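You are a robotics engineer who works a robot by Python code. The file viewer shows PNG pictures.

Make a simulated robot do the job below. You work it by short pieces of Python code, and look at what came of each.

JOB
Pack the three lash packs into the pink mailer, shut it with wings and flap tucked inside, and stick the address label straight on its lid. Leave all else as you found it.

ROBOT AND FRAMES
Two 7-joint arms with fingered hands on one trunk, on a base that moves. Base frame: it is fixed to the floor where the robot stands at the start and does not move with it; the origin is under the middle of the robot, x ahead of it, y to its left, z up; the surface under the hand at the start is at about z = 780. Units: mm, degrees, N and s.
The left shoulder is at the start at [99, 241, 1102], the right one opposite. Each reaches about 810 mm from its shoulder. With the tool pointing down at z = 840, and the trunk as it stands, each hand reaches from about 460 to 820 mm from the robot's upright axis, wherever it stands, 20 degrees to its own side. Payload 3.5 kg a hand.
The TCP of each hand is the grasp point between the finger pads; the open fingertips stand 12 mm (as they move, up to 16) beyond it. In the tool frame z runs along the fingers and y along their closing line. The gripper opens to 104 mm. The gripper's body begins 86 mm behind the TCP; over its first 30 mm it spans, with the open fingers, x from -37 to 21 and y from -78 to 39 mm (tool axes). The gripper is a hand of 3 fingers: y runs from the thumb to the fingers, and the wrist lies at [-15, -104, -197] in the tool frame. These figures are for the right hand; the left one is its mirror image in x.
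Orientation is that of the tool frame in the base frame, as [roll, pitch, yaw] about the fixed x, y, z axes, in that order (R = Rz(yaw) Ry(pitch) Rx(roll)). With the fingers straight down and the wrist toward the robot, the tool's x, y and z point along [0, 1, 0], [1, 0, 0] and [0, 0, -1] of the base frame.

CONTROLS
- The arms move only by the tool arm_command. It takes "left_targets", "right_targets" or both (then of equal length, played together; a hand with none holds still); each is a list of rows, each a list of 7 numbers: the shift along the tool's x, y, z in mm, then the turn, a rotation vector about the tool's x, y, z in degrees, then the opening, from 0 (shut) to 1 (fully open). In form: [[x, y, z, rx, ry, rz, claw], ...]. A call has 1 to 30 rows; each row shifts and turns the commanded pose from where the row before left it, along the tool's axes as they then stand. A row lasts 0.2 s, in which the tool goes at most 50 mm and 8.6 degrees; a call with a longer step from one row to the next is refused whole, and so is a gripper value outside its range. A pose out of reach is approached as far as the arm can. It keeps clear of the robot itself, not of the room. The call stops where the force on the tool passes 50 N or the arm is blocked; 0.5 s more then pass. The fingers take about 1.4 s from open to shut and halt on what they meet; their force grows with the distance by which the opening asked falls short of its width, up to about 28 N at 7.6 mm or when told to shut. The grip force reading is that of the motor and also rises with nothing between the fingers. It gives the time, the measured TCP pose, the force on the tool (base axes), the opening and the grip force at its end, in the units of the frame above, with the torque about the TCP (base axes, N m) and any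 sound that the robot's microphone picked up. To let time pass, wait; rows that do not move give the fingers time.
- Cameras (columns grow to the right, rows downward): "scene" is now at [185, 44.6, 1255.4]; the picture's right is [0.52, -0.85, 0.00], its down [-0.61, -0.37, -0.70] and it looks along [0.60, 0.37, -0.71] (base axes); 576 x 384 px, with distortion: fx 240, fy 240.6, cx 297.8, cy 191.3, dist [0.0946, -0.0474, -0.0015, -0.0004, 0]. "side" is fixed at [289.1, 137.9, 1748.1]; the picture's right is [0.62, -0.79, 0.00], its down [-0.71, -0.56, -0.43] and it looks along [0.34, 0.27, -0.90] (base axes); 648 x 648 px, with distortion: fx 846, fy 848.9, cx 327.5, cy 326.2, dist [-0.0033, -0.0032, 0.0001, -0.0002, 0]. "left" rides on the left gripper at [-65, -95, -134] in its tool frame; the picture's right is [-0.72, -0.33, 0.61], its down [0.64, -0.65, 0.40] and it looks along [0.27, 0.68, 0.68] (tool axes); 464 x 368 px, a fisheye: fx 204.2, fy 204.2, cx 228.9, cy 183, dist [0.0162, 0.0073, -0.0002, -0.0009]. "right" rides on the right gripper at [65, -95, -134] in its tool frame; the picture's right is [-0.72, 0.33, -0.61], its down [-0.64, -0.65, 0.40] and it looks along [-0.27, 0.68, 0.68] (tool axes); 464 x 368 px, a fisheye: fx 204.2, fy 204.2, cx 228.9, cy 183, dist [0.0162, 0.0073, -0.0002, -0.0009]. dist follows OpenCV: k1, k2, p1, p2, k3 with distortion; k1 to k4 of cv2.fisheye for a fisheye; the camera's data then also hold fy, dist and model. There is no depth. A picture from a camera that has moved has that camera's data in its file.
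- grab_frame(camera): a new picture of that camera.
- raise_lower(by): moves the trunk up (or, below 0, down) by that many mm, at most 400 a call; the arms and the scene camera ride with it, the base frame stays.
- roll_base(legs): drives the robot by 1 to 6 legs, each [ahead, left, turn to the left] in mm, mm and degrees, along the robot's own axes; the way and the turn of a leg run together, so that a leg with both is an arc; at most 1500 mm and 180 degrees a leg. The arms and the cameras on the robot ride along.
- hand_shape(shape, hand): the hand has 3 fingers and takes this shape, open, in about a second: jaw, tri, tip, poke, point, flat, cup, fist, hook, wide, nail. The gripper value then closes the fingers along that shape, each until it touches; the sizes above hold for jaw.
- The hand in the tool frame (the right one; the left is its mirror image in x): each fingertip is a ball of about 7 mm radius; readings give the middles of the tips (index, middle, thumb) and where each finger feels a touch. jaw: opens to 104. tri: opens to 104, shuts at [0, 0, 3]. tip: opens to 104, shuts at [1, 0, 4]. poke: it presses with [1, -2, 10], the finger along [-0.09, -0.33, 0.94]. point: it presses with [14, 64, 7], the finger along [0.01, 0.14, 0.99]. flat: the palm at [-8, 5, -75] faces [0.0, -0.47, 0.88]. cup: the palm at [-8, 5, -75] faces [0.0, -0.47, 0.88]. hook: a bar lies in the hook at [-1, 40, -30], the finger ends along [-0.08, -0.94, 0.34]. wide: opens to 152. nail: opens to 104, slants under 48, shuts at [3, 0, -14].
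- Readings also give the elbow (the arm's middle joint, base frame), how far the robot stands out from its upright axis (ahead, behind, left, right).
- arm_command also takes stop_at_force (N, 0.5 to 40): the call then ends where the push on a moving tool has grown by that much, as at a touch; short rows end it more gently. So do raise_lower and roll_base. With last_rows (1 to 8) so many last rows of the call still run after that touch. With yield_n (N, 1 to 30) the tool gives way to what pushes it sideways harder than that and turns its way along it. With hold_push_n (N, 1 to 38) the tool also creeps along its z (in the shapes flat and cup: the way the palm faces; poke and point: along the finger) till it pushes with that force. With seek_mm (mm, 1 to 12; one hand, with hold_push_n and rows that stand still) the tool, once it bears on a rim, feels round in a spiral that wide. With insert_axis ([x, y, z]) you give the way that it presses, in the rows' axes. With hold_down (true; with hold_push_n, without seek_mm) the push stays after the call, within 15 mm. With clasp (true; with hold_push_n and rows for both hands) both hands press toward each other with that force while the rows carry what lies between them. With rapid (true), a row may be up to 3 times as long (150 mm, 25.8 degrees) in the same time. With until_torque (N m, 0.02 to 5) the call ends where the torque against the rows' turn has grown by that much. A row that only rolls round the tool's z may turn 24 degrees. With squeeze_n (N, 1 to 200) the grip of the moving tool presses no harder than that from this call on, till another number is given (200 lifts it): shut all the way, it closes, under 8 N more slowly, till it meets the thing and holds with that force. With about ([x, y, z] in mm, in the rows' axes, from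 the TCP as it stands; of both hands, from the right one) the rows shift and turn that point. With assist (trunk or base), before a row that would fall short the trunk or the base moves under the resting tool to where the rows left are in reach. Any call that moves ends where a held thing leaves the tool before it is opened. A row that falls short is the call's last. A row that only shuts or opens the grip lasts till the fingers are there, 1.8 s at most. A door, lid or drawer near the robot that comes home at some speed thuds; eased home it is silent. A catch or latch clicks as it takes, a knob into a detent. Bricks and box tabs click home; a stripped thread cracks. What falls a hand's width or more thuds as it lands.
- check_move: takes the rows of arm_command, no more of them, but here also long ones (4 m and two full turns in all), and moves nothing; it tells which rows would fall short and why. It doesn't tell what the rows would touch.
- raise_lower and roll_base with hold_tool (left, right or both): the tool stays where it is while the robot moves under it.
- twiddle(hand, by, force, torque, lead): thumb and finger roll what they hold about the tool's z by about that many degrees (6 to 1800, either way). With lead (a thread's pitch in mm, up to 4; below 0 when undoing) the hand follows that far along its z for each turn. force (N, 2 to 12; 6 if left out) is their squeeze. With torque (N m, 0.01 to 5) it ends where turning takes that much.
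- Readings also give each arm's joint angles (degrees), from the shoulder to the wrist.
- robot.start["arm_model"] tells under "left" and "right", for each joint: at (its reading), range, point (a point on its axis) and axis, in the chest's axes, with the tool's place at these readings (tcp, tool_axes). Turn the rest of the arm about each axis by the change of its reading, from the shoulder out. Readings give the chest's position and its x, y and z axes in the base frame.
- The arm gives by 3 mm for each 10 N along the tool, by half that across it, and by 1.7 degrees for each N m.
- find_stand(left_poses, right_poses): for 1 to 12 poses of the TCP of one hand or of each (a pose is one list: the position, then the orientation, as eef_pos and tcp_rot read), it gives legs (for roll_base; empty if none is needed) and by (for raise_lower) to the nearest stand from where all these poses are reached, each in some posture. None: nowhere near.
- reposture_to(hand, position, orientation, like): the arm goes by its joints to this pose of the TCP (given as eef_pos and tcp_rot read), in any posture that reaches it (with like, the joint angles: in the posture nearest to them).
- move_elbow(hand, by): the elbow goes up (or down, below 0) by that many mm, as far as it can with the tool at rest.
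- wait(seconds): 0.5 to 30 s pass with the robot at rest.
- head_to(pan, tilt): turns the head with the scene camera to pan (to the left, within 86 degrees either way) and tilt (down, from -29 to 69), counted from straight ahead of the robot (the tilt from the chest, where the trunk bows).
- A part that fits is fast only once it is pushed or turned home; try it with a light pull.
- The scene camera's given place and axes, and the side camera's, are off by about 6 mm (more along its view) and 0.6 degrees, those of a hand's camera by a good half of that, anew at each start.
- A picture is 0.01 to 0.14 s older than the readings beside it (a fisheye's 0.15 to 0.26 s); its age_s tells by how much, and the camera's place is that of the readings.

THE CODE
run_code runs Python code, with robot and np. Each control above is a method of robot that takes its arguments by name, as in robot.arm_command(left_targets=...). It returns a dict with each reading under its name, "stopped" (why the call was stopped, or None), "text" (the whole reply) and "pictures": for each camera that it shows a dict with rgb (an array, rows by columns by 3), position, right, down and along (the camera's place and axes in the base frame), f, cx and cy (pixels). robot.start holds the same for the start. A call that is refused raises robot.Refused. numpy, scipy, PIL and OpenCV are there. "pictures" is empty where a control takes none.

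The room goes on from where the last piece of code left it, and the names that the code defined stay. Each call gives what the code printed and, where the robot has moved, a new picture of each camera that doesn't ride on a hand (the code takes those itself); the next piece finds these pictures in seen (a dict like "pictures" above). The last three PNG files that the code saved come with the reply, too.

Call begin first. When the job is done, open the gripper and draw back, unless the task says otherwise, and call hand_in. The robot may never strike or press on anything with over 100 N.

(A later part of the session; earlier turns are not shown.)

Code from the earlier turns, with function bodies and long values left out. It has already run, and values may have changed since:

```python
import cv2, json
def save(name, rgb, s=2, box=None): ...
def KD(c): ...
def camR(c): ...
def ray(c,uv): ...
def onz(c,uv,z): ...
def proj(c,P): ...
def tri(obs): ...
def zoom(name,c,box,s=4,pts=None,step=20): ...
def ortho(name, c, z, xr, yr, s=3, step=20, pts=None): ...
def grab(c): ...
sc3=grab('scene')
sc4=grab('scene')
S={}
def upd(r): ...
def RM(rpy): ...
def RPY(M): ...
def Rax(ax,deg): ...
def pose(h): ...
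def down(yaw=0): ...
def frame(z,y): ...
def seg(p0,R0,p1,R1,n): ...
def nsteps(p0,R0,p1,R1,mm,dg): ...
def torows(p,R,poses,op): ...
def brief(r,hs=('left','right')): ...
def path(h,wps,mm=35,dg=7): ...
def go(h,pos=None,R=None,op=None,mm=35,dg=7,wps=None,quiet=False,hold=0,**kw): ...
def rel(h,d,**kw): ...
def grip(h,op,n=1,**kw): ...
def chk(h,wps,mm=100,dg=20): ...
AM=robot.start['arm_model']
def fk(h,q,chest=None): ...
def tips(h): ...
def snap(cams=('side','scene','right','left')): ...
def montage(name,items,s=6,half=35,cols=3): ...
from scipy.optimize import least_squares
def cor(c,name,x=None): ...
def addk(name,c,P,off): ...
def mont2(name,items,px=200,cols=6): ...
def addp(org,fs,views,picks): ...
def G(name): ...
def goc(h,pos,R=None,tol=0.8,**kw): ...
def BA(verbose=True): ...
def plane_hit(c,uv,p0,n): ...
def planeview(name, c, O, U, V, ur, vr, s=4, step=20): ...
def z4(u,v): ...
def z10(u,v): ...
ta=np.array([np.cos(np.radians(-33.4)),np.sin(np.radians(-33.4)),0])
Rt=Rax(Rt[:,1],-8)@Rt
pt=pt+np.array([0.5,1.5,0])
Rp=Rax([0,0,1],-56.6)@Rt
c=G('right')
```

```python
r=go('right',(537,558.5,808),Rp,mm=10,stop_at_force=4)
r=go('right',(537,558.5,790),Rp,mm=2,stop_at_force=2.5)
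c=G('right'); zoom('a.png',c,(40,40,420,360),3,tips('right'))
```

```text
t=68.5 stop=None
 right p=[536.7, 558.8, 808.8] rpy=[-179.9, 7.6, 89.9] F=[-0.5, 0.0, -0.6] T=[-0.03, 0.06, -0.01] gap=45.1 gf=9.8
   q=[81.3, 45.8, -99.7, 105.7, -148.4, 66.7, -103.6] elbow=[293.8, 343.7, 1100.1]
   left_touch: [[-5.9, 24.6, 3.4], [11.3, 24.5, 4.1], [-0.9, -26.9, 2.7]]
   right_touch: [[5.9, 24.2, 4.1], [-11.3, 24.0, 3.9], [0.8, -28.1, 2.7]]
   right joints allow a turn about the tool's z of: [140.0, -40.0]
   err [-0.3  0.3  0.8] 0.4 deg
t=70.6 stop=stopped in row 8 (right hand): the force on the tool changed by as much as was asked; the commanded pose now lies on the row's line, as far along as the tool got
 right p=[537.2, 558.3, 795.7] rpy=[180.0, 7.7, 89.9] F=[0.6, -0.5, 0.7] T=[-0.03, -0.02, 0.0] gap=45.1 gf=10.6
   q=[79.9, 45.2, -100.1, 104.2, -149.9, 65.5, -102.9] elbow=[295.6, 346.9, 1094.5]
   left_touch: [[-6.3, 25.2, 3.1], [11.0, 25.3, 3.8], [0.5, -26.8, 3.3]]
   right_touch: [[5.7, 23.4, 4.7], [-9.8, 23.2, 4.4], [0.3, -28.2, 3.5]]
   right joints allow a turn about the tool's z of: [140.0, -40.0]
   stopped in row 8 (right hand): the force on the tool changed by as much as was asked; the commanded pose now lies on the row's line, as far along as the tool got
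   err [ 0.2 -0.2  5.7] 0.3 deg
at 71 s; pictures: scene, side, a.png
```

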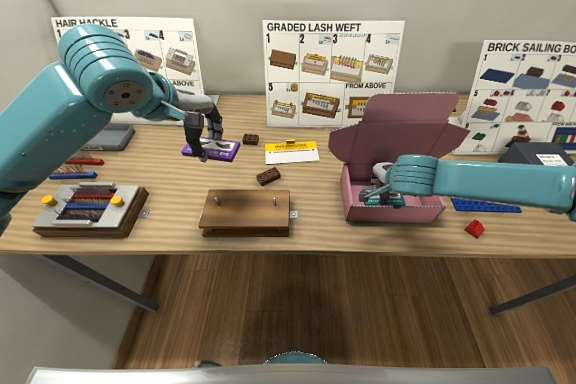

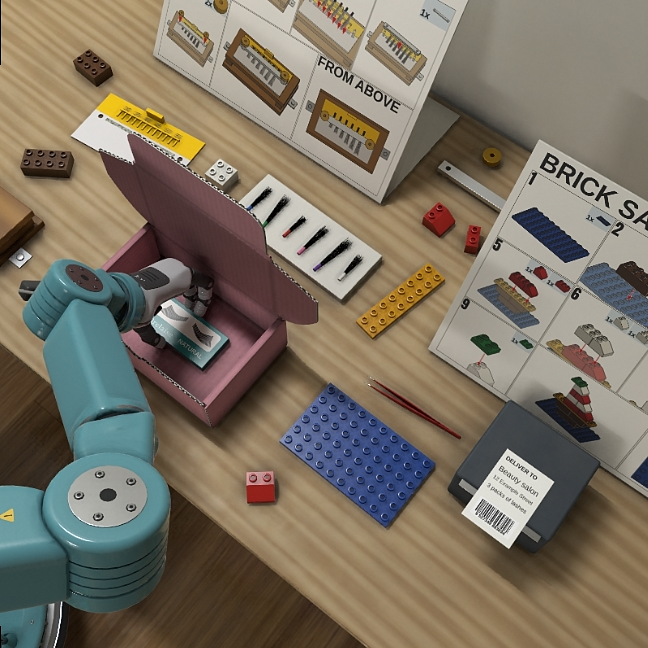

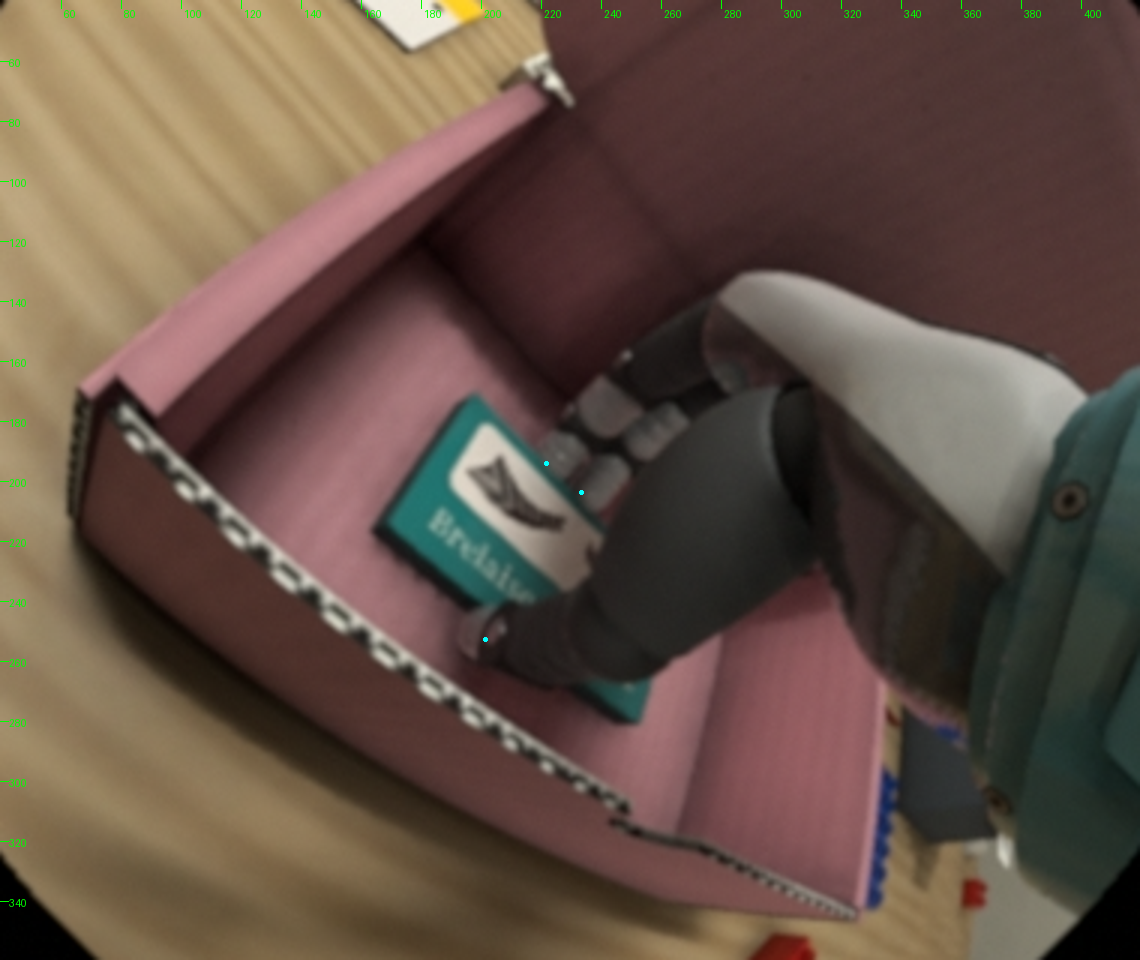

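```python
r=rel('right',(0,0,1),quiet=True)
r=grip('right',0.58)
r=go('right',wps=[((535,558.5,880),Rp),((470,500,960),down(0)),((420,380,1000),down(10))],mm=20)
r=upd(robot.roll_base(legs=[[0,-230,-0.6]])); brief(r); print(S['robot x, y, heading'])
chk('left',[((480,620,930),down(0)),((537,543.5,890),down(0)),((537,543.5,805),down(0))])
```

```text
t=72.3 stop=None
 right p=[537.4, 557.4, 797.6] rpy=[180.0, 7.8, 89.8] F=[1.2, -0.3, 1.1] T=[0.0, -0.02, 0.01] gap=60.9 gf=0.1
   q=[80.0, 45.2, -100.0, 104.1, -149.7, 65.6, -103.1] elbow=[292.8, 347.1, 1094.0]
   left_mean force: [-0.14, 0.15, -0.32]
   left_touch: [[-6.4, 25.4, 4.6], [10.9, 24.6, 4.6], [0.7, -27.7, 1.9]]
   right_mean force: [-0.33, -0.11, -0.32]
   right_touch: [None, [-11.8, 65.1, -36.5], None]
   right joints allow a turn about the tool's z of: [140.0, -40.0]
t=76.3 stop=None
 right p=[421.4, 378.6, 999.1] rpy=[179.7, 0.1, 100.2] F=[0.4, -0.1, 0.2] T=[-0.01, 0.0, 0.01] gap=60.7 gf=0.1
   q=[96.8, 97.9, -83.3, 126.2, -100.3, 58.6, -157.8] elbow=[65.2, 242.8, 1176.7]
   left_touch: [[-6.0, 25.1, 3.4], [11.0, 25.2, 3.6], [-0.5, -26.9, 3.4]]
   right joints allow a turn about the tool's z of: [340.0, 0.0]
   err [ 1.4 -1.4 -0.9] 0.4 deg
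t=78.3 stop=None
 left p=[524.9, 724.4, 981.9] rpy=[-179.8, 0.0, 79.0] F=[0.5, 0.4, 0.1] T=[0.02, 0.0, 0.07] gap=46.0 gf=10.7
   q=[66.0, 40.7, -47.5, 116.8, 46.8, -92.5, 44.9] elbow=[285.9, 968.0, 1057.6]
 right p=[417.1, 144.9, 999.2] rpy=[179.8, 0.1, 99.1] F=[0.4, -0.1, 0.7] T=[-0.01, 0.0, -0.02] gap=60.7 gf=0.1
   q=[96.8, 97.8, -83.3, 126.2, -100.5, 58.7, -157.6] elbow=[55.5, 7.3, 1175.8]
   left_touch: [[-5.7, 23.8, 3.9], [11.5, 25.4, 3.6], [0.4, -26.5, 3.4]]
[-5.3, 553.9, -0.1]
every row is in reach
left fingertips at the last pose, as now bent (base frame): [[565.0, 537.0, 801.0], [566.0, 554.0, 801.0], [504.0, 543.0, 802.0]]
at 78 s; pictures: scene, side
```

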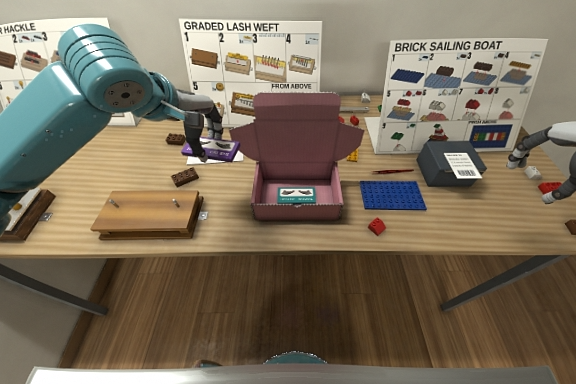

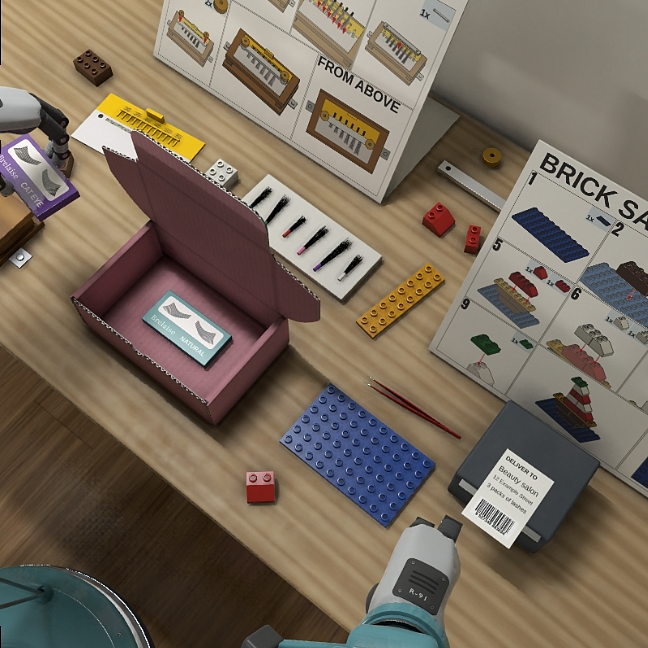

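```python
sd=cor(seen['side'],'side')
ortho('b.png',sd,794.5,(440,640),(400,700),4,20)
r=go('left',wps=[((480,620,930),down(0)),((535,543.5,890),down(0))],mm=20)
c=G('left'); zoom('a.png',c,(40,40,420,360),3,tips('left'))
```

```text
t=81.5 stop=None
 left p=[534.2, 541.4, 891.6] rpy=[-179.9, 0.1, 89.9] F=[0.8, -0.3, -1.1] T=[0.02, 0.02, 0.02] gap=46.0 gf=10.3
   q=[65.4, 8.5, -65.7, 94.7, 21.5, -95.1, 66.3] elbow=[330.9, 809.4, 1014.8]
   left_touch: [[-5.2, 23.4, 4.5], [10.0, 25.6, 4.3], [0.6, -27.0, 2.6]]
   left joints allow a turn about the tool's z of: [130.0, -90.0]
   err [-0.8 -2.1  1.6] 0.2 deg
at 81 s; pictures: scene, side, b.png, a.png
```

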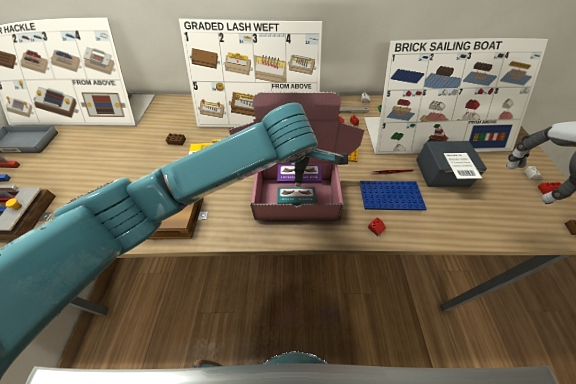

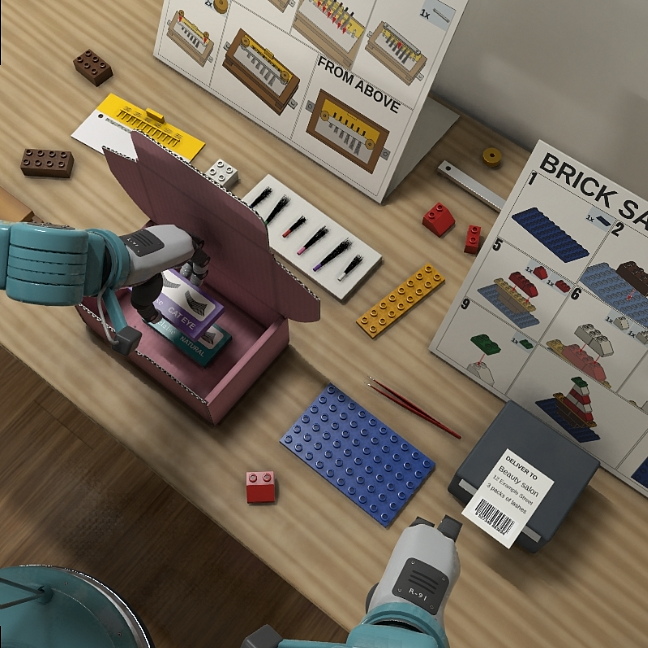

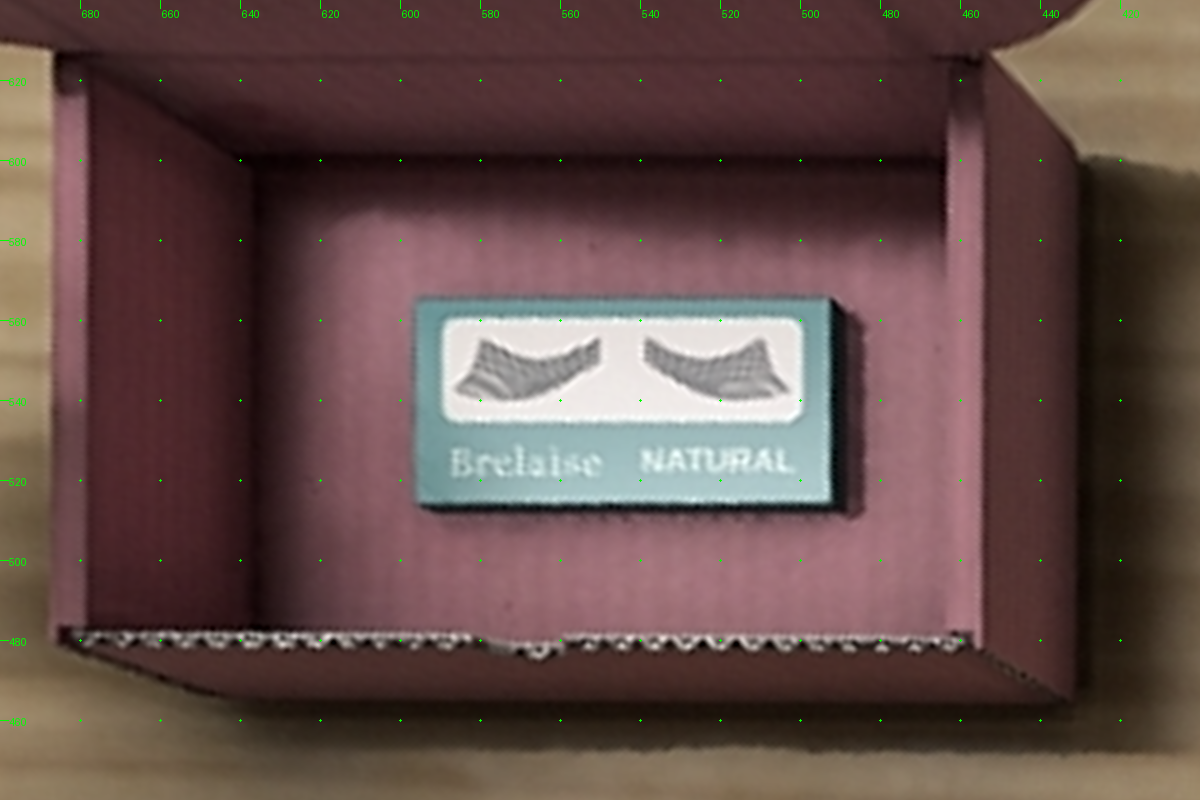

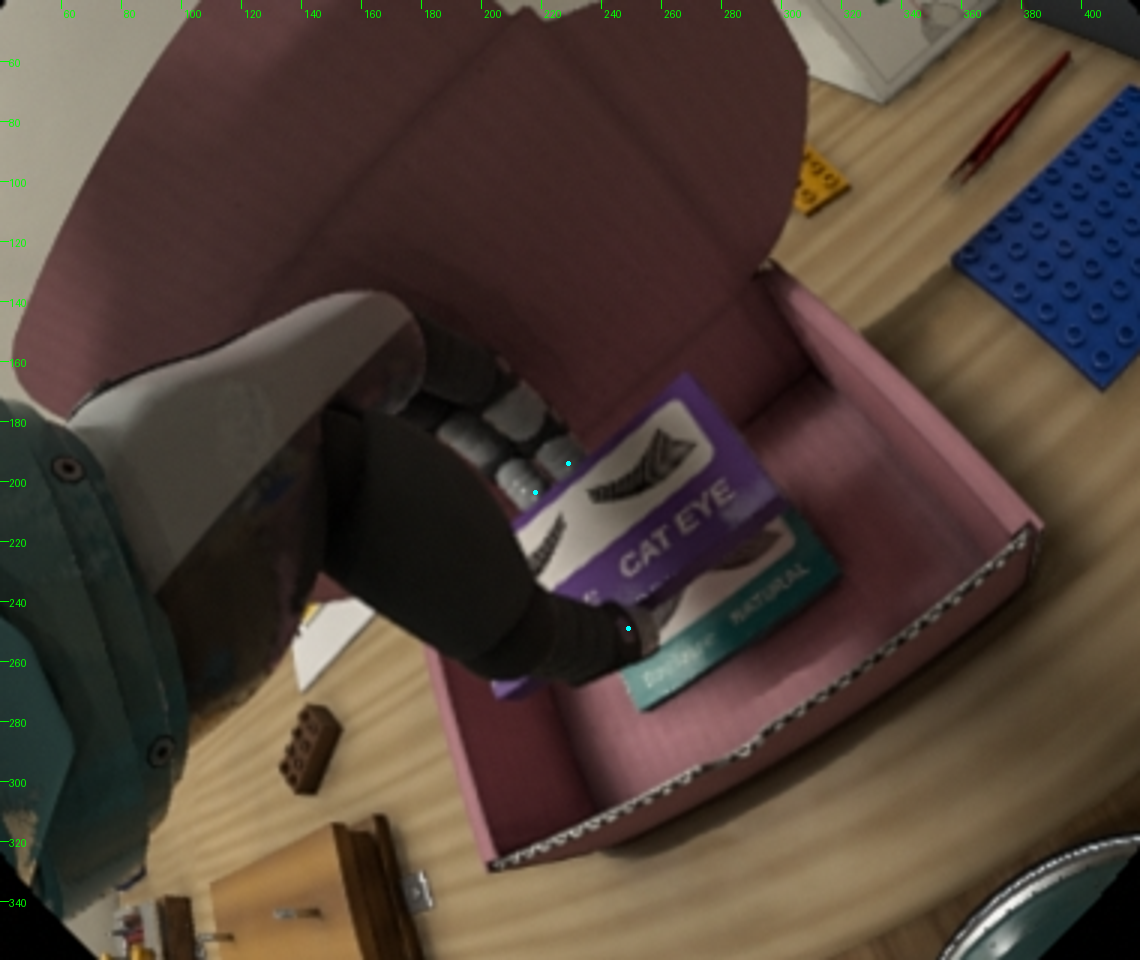

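```python
r=go('left',(539,545,820),down(0),mm=10,stop_at_force=4)
r=go('left',(539,545,800),down(0),mm=2,stop_at_force=2.5)
r=rel('left',(0,0,0.7),quiet=True)
r=grip('left',0.55)
r=go('left',wps=[((537,545,880),None),((470,600,960),down(0)),((430,760,1020),down(-10))],mm=20)
```

```text
t=84.7 stop=None
 left p=[540.6, 546.5, 818.6] rpy=[-179.9, 0.0, 89.9] F=[0.1, 0.0, -1.1] T=[0.02, -0.04, 0.01] gap=45.4 gf=10.2
   q=[59.9, 9.8, -69.8, 88.7, 16.8, -84.9, 67.9] elbow=[314.3, 816.5, 988.9]
   left_touch: [[-4.8, 24.9, 4.1], [10.9, 24.9, 4.0], [-1.1, -26.7, 3.4]]
   left joints allow a turn about the tool's z of: [120.0, -80.0]
   err [ 1.6  1.5 -1.4] 0.1 deg
t=87.1 stop=stopped in row 9 (left hand): the force on the tool changed by as much as was asked; the commanded pose now lies on the row's line, as far along as the tool got
 left p=[537.0, 546.1, 805.7] rpy=[179.8, 0.1, 90.0] F=[0.3, 0.0, 2.3] T=[0.01, 0.02, 0.0] gap=46.1 gf=9.9
   q=[58.7, 9.3, -70.5, 87.3, 15.2, -83.2, 68.5] elbow=[313.5, 811.3, 985.1]
   left_touch: [[-5.4, 25.5, 3.6], [11.6, 24.7, 4.2], [0.7, -26.9, 3.3]]
   left joints allow a turn about the tool's z of: [120.0, -70.0]
   stopped in row 9 (left hand): the force on the tool changed by as much as was asked; the commanded pose now lies on the row's line, as far along as the tool got
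   err [-2.   1.1  5.7] 0.2 deg
t=88.9 stop=None
 left p=[537.1, 546.2, 806.8] rpy=[179.8, 0.1, 90.0] F=[-0.4, -0.6, 0.3] T=[-0.03, -0.01, 0.03] gap=57.4 gf=0.0
   q=[58.7, 9.5, -70.4, 87.6, 15.3, -83.3, 68.4] elbow=[311.3, 814.3, 983.8]
   left_mean force: [0.0, 0.06, -0.2]
   right_mean force: [-0.14, 0.13, -0.07]
   left joints allow a turn about the tool's z of: [120.0, -70.0]
t=93.2 stop=None
 left p=[428.6, 761.8, 1020.2] rpy=[179.9, -0.1, 80.0] F=[0.0, -0.3, -0.2] T=[-0.01, 0.04, -0.02] gap=57.4 gf=0.1
   q=[74.7, 60.0, -52.0, 138.7, 61.4, -92.3, 59.1] elbow=[235.5, 1041.3, 1118.8]
   left joints allow a turn about the tool's z of: [230.0, -130.0]
   err [-1.4  1.8  0.2] 0.1 deg
at 93 s; pictures: scene, side
```

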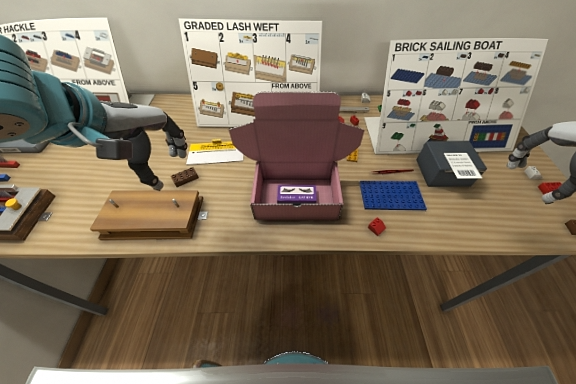

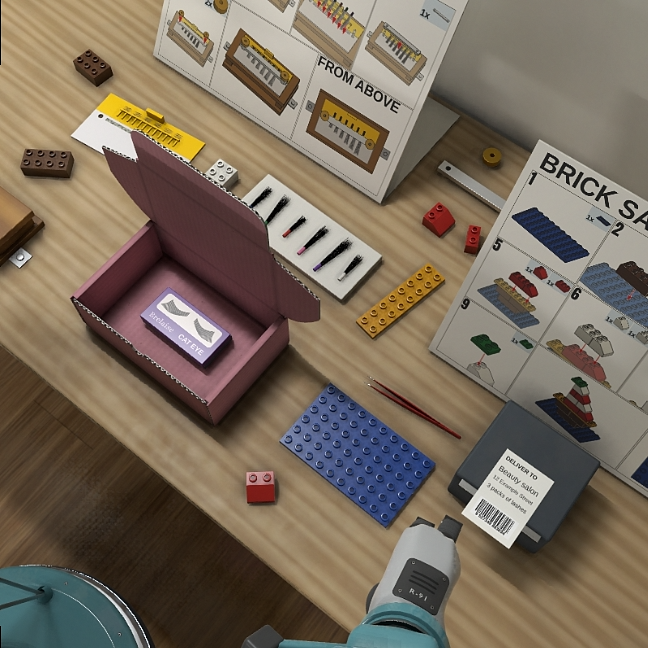

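```python
s3=cor(sc3,'scene'); s4=cor(sc4,'scene')
print('bin',onz(s3,(925/2,470/2),0),onz(s3,(905/2,490/2),10),onz(s3,(965/2,528/2),0))
for z in (750,850): print('cab',z,onz(s3,(1088/2,546/2),z),onz(s4,(900/2,532/2),z),onz(s4,(925/2,540/2),z),onz(s4,(835/2,420/2),z))
print('table',onz(s3,(690/2,184/2),780),onz(s3,(724/2,447/2),780),'leg',onz(s3,(655/2,528/2),0))
print('wall',onz(s3,(800/2,362/2),0),onz(s3,(965/2,360/2),0))
r=go('right',(400,250,1050),down(10),quiet=True)
r=upd(robot.raise_lower(by=250))
r=upd(robot.roll_base(legs=[[0,-750,0]])); brief(r); print(S['robot x, y, heading'],S['stands out'])
r=upd(robot.head_to(pan=-35,tilt=50))
sc7=G('scene'); save('s.png',sc7['rgb'],2.5)
r3=G('right'); save('r.png',r3['rgb'],2.5)
```

```text
bin [  619.2 -1097.9     0. ] [  548.8 -1006.2    10. ] [  434.7 -1154.6     0. ]
cab 750 [ 234.9 -775.7  750. ] [-600.3 -891.1  750. ] [-642.5 -872.8  750. ] [ -615.9 -1318.    750. ]
cab 850 [ 215.3 -678.7  850. ] [-525.5 -794.2  850. ] [-562.6 -778.1  850. ] [ -539.3 -1170.    850. ]
table [1040.5 -232.9  780. ] [ 384.2 -227.8  780. ] leg [ 424.  -203.6    0. ]
wall [1035.6 -785.5    0. ] [ 1042.2 -1381.4    -0. ]
t=102.5 stop=None
 left p=[428.0, 31.4, 1271.6] rpy=[-180.0, 0.0, 80.8] F=[-0.3, -0.8, 0.4] T=[-0.03, 0.03, 0.02] gap=57.4 gf=0.0
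   q=[59.7, 50.2, -42.8, 127.8, 55.7, -96.7, 48.9] elbow=[209.2, 279.6, 1333.7]
 right p=[404.9, -478.1, 1300.0] rpy=[179.7, 0.2, 100.8] F=[0.3, 0.4, -1.1] T=[-0.04, -0.01, -0.01] gap=60.7 gf=0.0
   q=[67.3, 75.3, -47.6, 129.7, -106.9, 80.6, -139.0] elbow=[124.3, -709.0, 1403.3]
[-3.3, -181.7, 0.6] [502.0, 240.0, 534.0, 597.0]
at 104 s; pictures: scene, side, s.png, r.png
```

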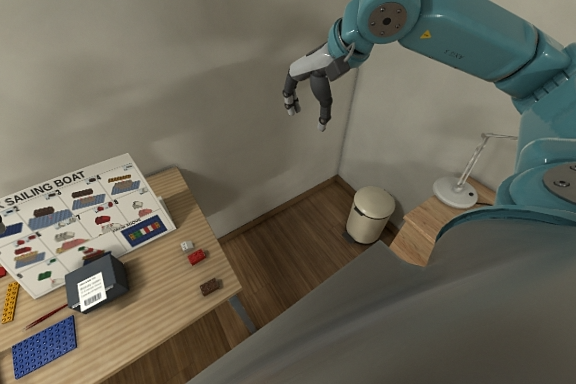

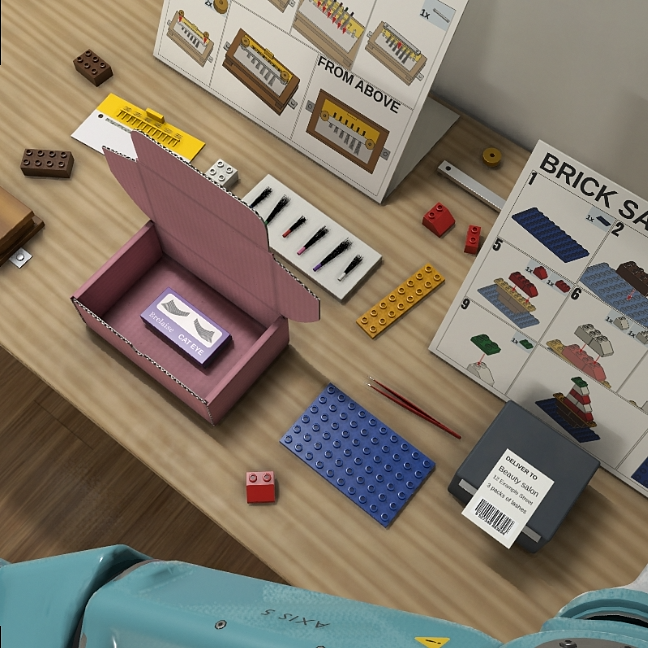

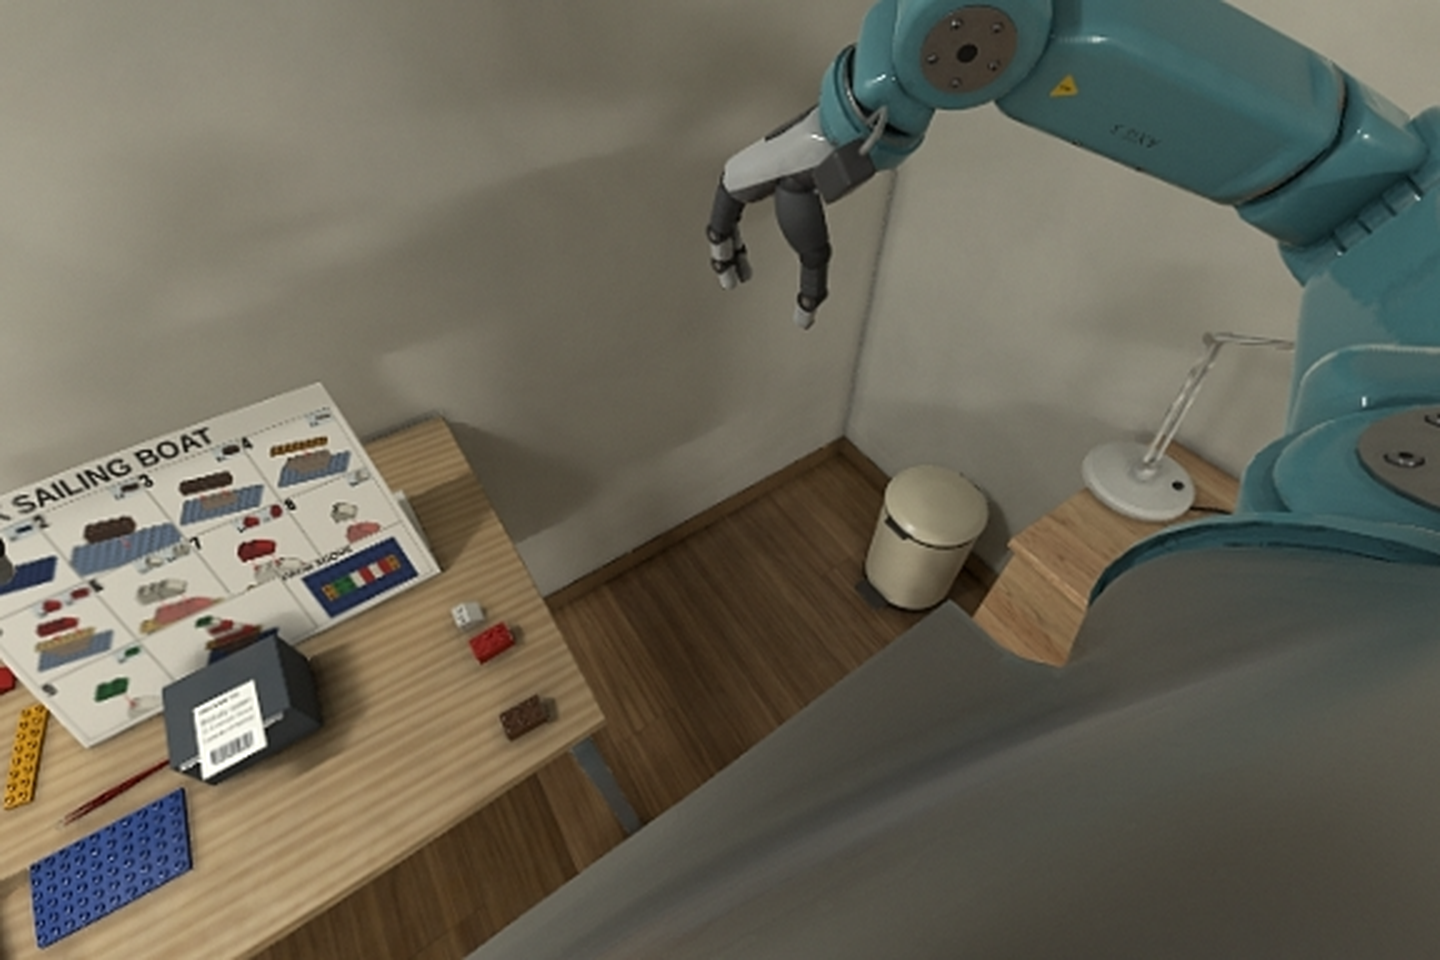

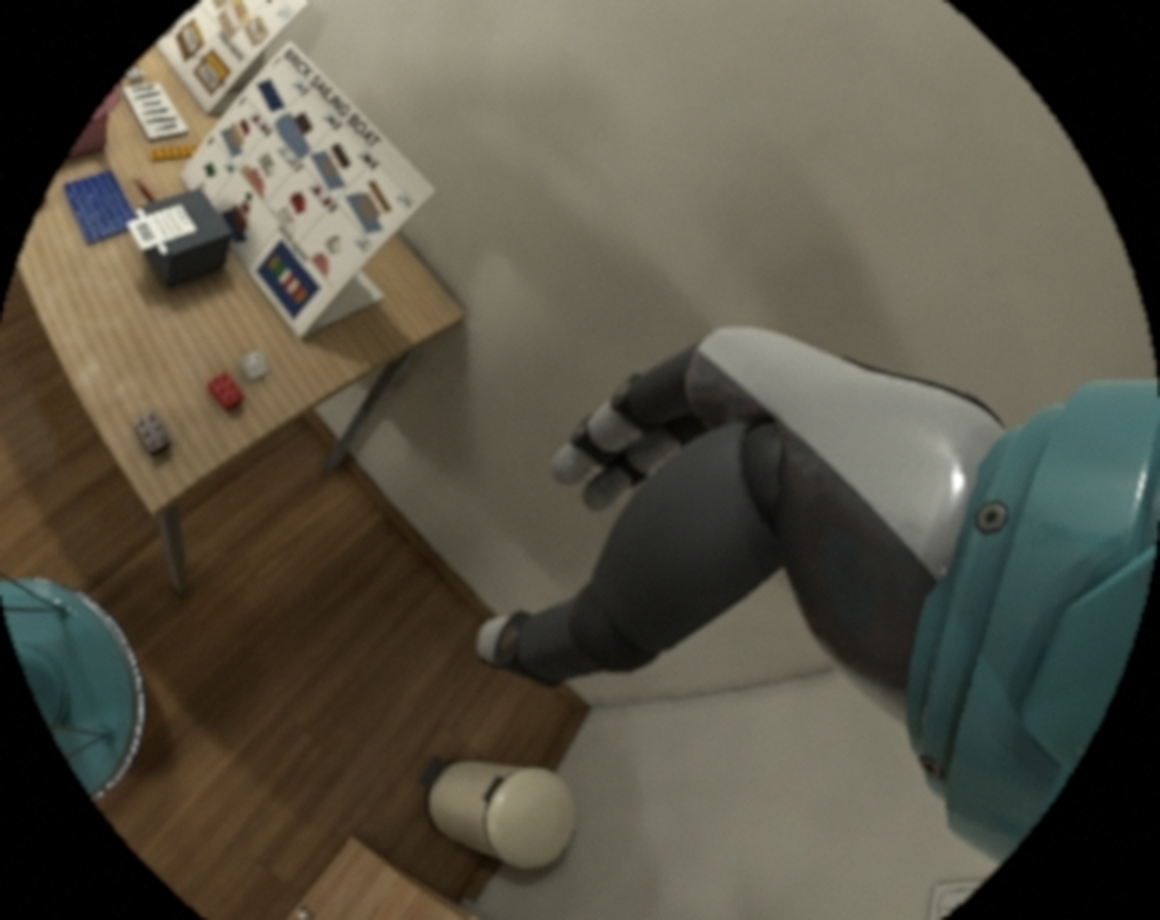

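```python
def q(u,v): return (u/2.5-.3,v/2.5-.3)
print('cab corner',tri([(sc7,q(1009,545)),(r3,q(352,838)),(s3,(1088/2,546/2))]))
print('table corner',tri([(sc7,q(605,720)),(r3,q(155,512))]),tri([(sc7,q(440,415)),(r3,q(463,314))]))
print('pedal',tri([(sc7,q(860,587)),(r3,q(428,768))]),onz(sc7,q(860,587),15))
print('bin top',tri([(sc7,q(936,505)),(r3,q(530,817))]))
print('leg',onz(r3,q(181,592),0),onz(r3,q(330,470),0))
print('lamp base',onz(sc7,q(1140,480),800),'lamp elbow',tri([(sc7,q(1212,340)),(s4,(525/2,350/2))]))
print('lamp head',[onz(s4,(612/2,350/2),z) for z in (1050,1100,1150)])
print('base edge',onz(r3,q(143,700),250),onz(r3,q(143,700),150))
print('sign',tri([(sc7,q(320,383)),(r3,q(434,190))]),onz(sc7,q(440,572),780),onz(r3,q(302,337),780),onz(r3,q(382,297),781))
print('wall corner',onz(sc7,q(843,450),0),onz(r3,q(572,712),0))
```

```text
cab corner (array([ 235.9, -657.3,  925.5]), array([74.2, 60.5, 47.9]))
table corner (array([ 386.9, -227.5,  767.3]), array([1.4, 1.4])) (array([1019.5, -228.8,  797.3]), array([3.3, 3.3]))
pedal (array([ 515.6, -904. ,  236.6]), array([5.1, 5.1])) [  591.9 -1011.1    15. ]
bin top (array([  536.4, -1129.6,   383.9]), array([3.7, 3.7]))
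leg [ 417.  -195.1    0. ] [ 992.5 -191.5    0. ]
lamp base [  223.9 -1125.5   800. ] lamp elbow (array([  284.4, -1224.4,   997.7]), array([1.1, 1.1]))
lamp head [array([   47.6, -1139.7,  1050. ]), array([   45.5, -1040.9,  1100. ]), array([  43.4, -942.1, 1150. ])]
base edge [ 179.5 -347.   250. ] [ 169.5 -339.5  150. ]
sign (array([ 857.9, -124.2, 1045.4]), array([0.3, 0.3])) [ 715.9 -125.3  780. ] [ 717.4 -126.8  780. ] [ 899.6 -123.3  781. ]
wall corner [ 1040.4 -1335.5     0. ] [ 1013.  -1312.3     0. ]
at 104 s; pictures: none, as the robot has not moved
```

```python
print('cab corner',tri([(sc7,q(1009,545)),(r3,q(352,838))]))
print('knob',onz(r3,q(303,913),700))
r=upd(robot.head_to(pan=-75,tilt=45))
sc8=G('scene'); save('s.png',sc8['rgb'],2)
l3=G('left'); save('l.png',l3['rgb'],2.5)
```

```text
cab corner (array([ 239.9, -601.3, 1062.9]), array([56.6, 56.6]))
knob [ 147.9 -709.9  700. ]
at 105 s; pictures: scene, side, s.png, l.png
```

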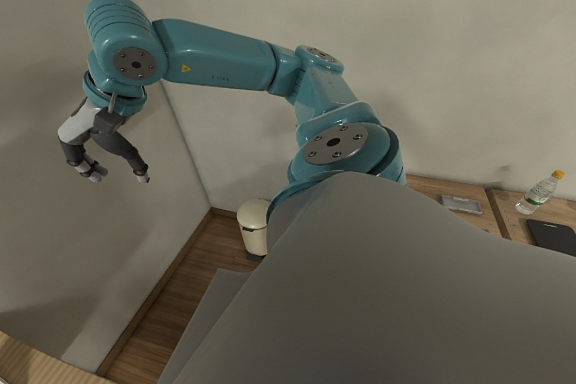

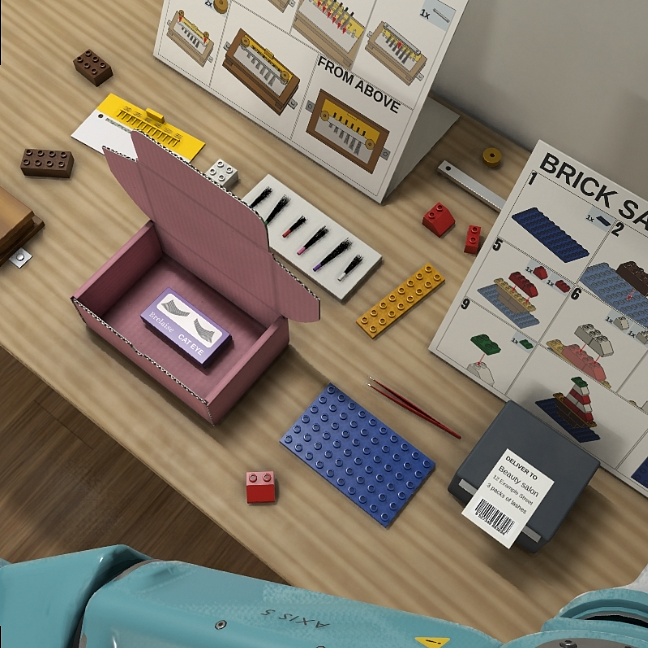

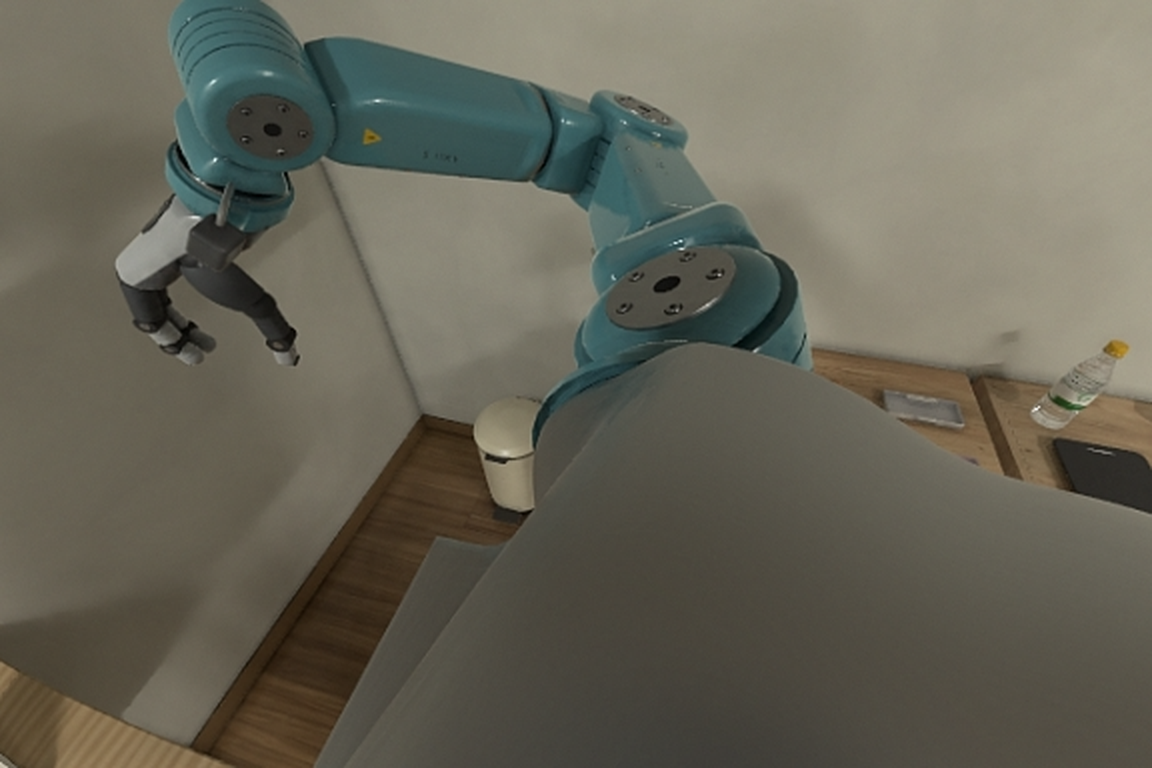

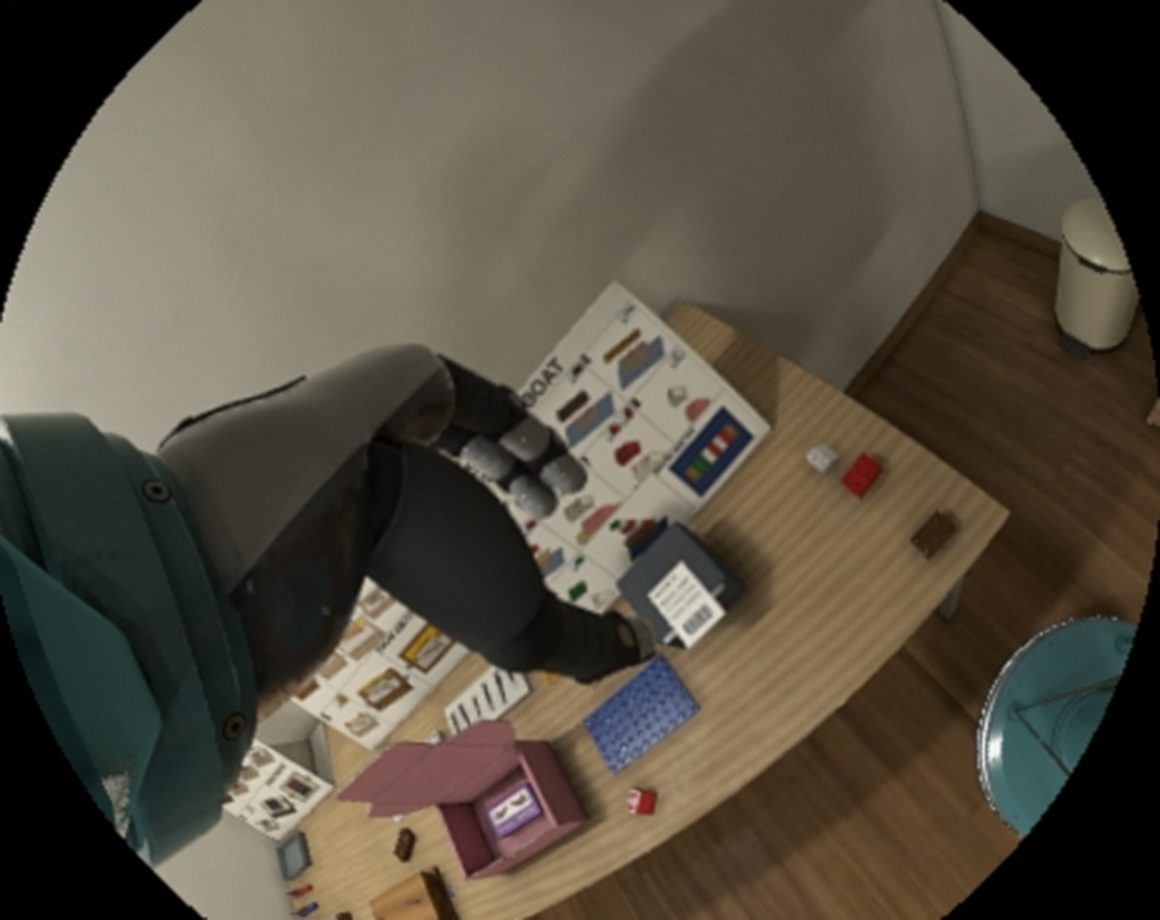

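```python
for z in (0,60): print(onz(r3,q(352,838),z))
for z in (700,750,800): print(onz(sc7,q(1009,545),z))
print(onz(l3,q(1147,421),0),'pedal',onz(l3,q(1075,357),15),onz(r3,q(420,783),15))
print('wall',onz(l3,q(980,228),0),onz(l3,q(862,390),0), 'wall/top', onz(l3,q(684,304),780))
```

```text
[ 259.8 -949.5    0. ]
[ 261.4 -928.1   60. ]
[ 282.  -931.4  700. ]
[ 270.  -891.1  750. ]
[ 258.  -850.8  800. ]
[ 264.7 -949.8    0. ] pedal [ 538.3 -989.8   15. ] [  503.2 -1003.4    15. ]
wall [ 1043.6 -1313.1     0. ] [1039.8 -530.9    0. ] wall/top [1031.1 -221.8  780. ]
at 105 s; pictures: none, as the robot has not moved
```

```python
def chest_at(x,y,hd,cz=None):
    # chest pose for a base pose and chest height (from readings so far)
    zs=[907,1107.2,1173.2,1406.4,1660]; xs=[175,81.4,56.5,9.5,9.5]; ps=[24,12.8,8.9,1.3,0]
    if cz is None: cz=S['chest position'][2]
    Rz=Rax([0,0,1],hd)
    return np.array([x,y,0])+Rz@np.array([np.interp(cz,zs,xs),0,cz]), Rz@Rax([0,1,0],np.interp(cz,zs,ps))
def ik(h,p,R,q0,chest=None,elb=None,we=0.02):
    lo,hi=np.array(AM[h]['range']).T
    def f(q):
        t,T,pts,_=fk(h,q,chest)
        e=list(t-p)+list(3*np.degrees(cv2.Rodrigues(T@R.T)[0].ravel()))
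        if elb is not None: e+=list(we*(pts[3]-elb))
        else: e+=list(0.002*(q-q0))
        return np.array(e)
    s=least_squares(f,np.clip(q0,lo+1.1,hi-1.1),bounds=(lo+1,hi-1),max_nfev=200)
    return s.x,np.linalg.norm(s.fun[:6]),fk(h,s.x,chest)[2]
print(S['chest position'],S['chest axes'],S['robot x, y, heading'])
for q0 in ([20,10,0,100,0,-80,90],[20,10,0,100,0,-80,-90],[20,10,0,100,-150,80,-90]):
    q_,e,pts=ik('right',np.array([470,-400,1270]),Rax([0,1,0],-20)@down(0),np.array(q0,float),elb=np.array([100,-480,1100]))
    print(q_,e,pts[3],pts[5])
```

```text
[4.1, -183.8, 1426.0] [[0.9998, 0.0075, -0.0178], [-0.0075, 1.0, 0.0], [0.0178, 0.0001, 0.9998]] [-3.3, -182.2, 0.6]
[  27.5    8.4   -6.   134.4    3.9 -103.1   10.6] 0.08471836120516385 [ 185.1 -464.2 1171. ] [ 304.3 -415.  1419.4]
[  27.5    8.4   -6.   134.4    3.9 -103.1   10.6] 0.08467797067583241 [ 185.1 -464.1 1171. ] [ 304.3 -415.  1419.4]
[  32.9   30.7  -19.7  134.4 -163.    98.6 -145. ] 0.286555313972761 [ 189.4 -568.7 1215.5] [ 304.5 -415.5 1419.6]
at 105 s; pictures: none, as the robot has not moved
```

```python
def repost(h,p,R,q):
    r=upd(robot.reposture_to(hand=h,position=[float(v) for v in p],orientation=[float(v) for v in RPY(R)],like=[float(v) for v in q])); brief(r,(h,)); print(S['stands out']); return r
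Rtr=Rax([0,1,0],-25)@down(0)
p=np.array([470,-400,1230.])
q_,e,pts=ik('right',p,Rtr,np.array([27,8,-6,130,4,-100,10.]),elb=np.array([100,-480,1100])); print(q_,e,pts[3])
r=repost('right',p,Rtr,q_)
p=np.array([470,40,1230.])
q_,e,pts=ik('left',p,Rtr,np.array([27,8,-6,130,4,-100,10.]),elb=np.array([100,120,1100])); print(q_,e,pts[3])
r=repost('left',p,Rtr,q_)
r=upd(robot.head_to(pan=0,tilt=55))
```

```text
[ 15.5   9.4  -6.5 135.6   1.1 -87.4  11.5] 0.03343003383837135 [ 128.2 -469.4 1144.1]
t=109.7 stop=None
 right p=[469.6, -399.6, 1229.1] rpy=[154.9, -0.2, 90.2] F=[0.1, 0.3, 0.3] T=[-0.03, -0.01, -0.01] gap=60.7 gf=0.1
   q=[34.5, 49.9, -39.4, 135.7, 12.4, -81.5, 57.7] elbow=[161.9, -642.2, 1262.6]
[521.0, 240.0, 533.0, 533.0]
[ 16.   10.4  -6.3 134.9   2.8 -87.   11.6] 0.032292837472469194 [ 126.5  109.2 1145.4]
t=111.3 stop=None
 left p=[469.2, 40.3, 1229.9] rpy=[155.0, -0.1, 89.8] F=[0.0, -0.6, 0.1] T=[0.02, 0.0, -0.02] gap=57.4 gf=0.0
   q=[35.6, 50.7, -40.5, 134.9, 13.3, -79.9, 57.8] elbow=[154.9, 282.8, 1265.9]
[524.0, 240.0, 535.0, 535.0]
at 113 s; pictures: scene, side
```

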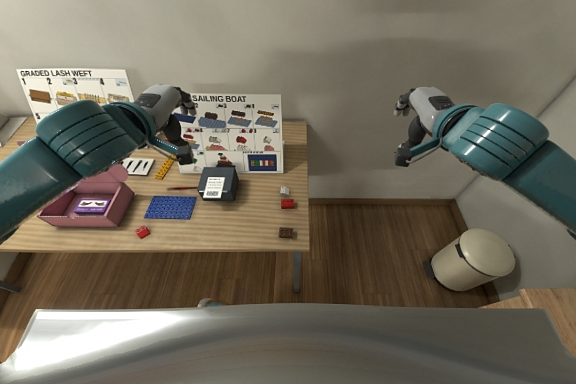

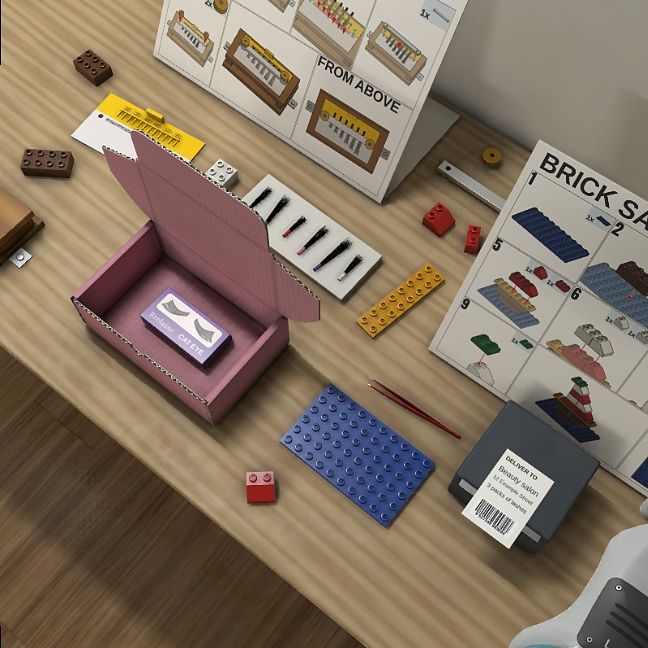

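```python
r=upd(robot.move_elbow(hand='right',by=-140)); brief(r,('right',)); print(S['stands out'])
r=rel('right',(60,0,0),mm=15); print(S['stands out'])
r=rel('right',(-60,0,0),mm=15); print(S['stands out'])
```

```text
t=115.0 stop=None
 right p=[468.9, -400.6, 1228.7] rpy=[154.9, -0.1, 90.2] F=[-0.4, -0.1, -0.2] T=[0.05, 0.03, -0.01] gap=60.7 gf=0.2
   q=[15.1, 5.6, -4.2, 135.7, 0.4, -87.4, 7.0] elbow=[127.3, -454.3, 1142.2]
[524.0, 240.0, 535.0, 318.0]
t=116.3 stop=None
 right p=[528.5, -401.4, 1229.4] rpy=[154.9, -0.1, 90.2] F=[-0.1, -0.8, -0.2] T=[-0.04, -0.01, 0.01] gap=60.7 gf=0.0
   q=[23.5, 11.4, -8.2, 122.3, 3.2, -81.5, 13.2] elbow=[163.4, -476.0, 1162.7]
   right joints allow a turn about the tool's z of: [50.0, -230.0]
   err [-0.4 -0.8  0.7] 0.0 deg
[580.0, 240.0, 536.0, 353.0]
t=117.7 stop=None
 right p=[470.9, -401.1, 1228.5] rpy=[154.8, -0.1, 90.2] F=[-0.1, 0.6, -0.7] T=[-0.02, 0.04, 0.01] gap=60.7 gf=0.0
   q=[15.6, 12.2, -7.7, 135.7, 2.2, -87.0, 14.2] elbow=[128.8, -481.2, 1143.8]
   right joints allow a turn about the tool's z of: [40.0, -250.0]
   err [ 2.4  0.3 -0.9] 0.1 deg
[524.0, 240.0, 536.0, 357.0]
at 118 s; pictures: scene, side
```

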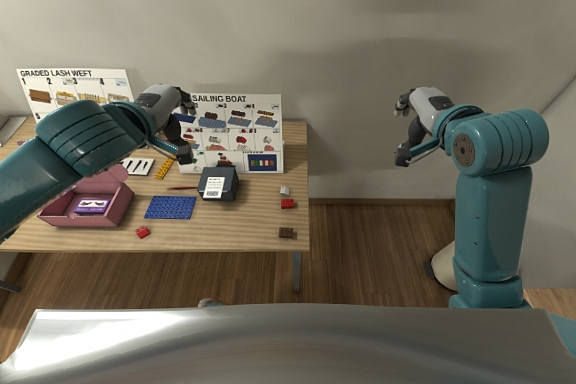

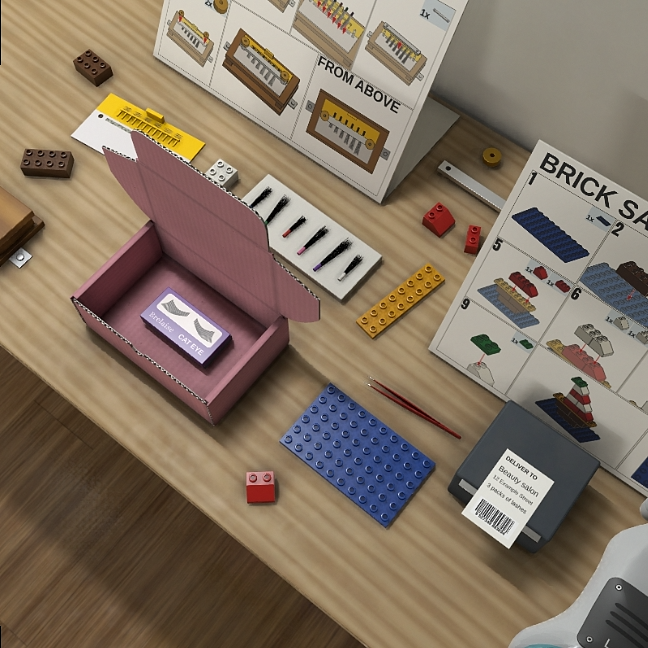

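```python
def base(): return np.array(S['robot x, y, heading'],float)
def drive(x,y,hd=None,**kw):
    b=base(); hd=b[2] if hd is None else hd
    d=Rax([0,0,1],-b[2])@np.array([x-b[0],y-b[1],0]); legs=[]
    if np.linalg.norm(d)>2: legs.append([float(d[0]),float(d[1]),0])
    if abs(hd-b[2])>0.3: legs.append([0,0,float(hd-b[2])])
    r=upd(robot.roll_base(legs=legs,**kw)); print('base',base(),r['stopped'],S['stands out']); return r
r=drive(-3,-182,90)
r=drive(0,-550,90)
r=upd(robot.head_to(pan=-50,tilt=55))
```

```text
base [  -1.6 -182.6   90.1] None [523.0, 240.0, 536.0, 357.0]
base [  -0.7 -561.7   89.6] None [523.0, 240.0, 536.0, 357.0]
at 126 s; pictures: scene, side
```

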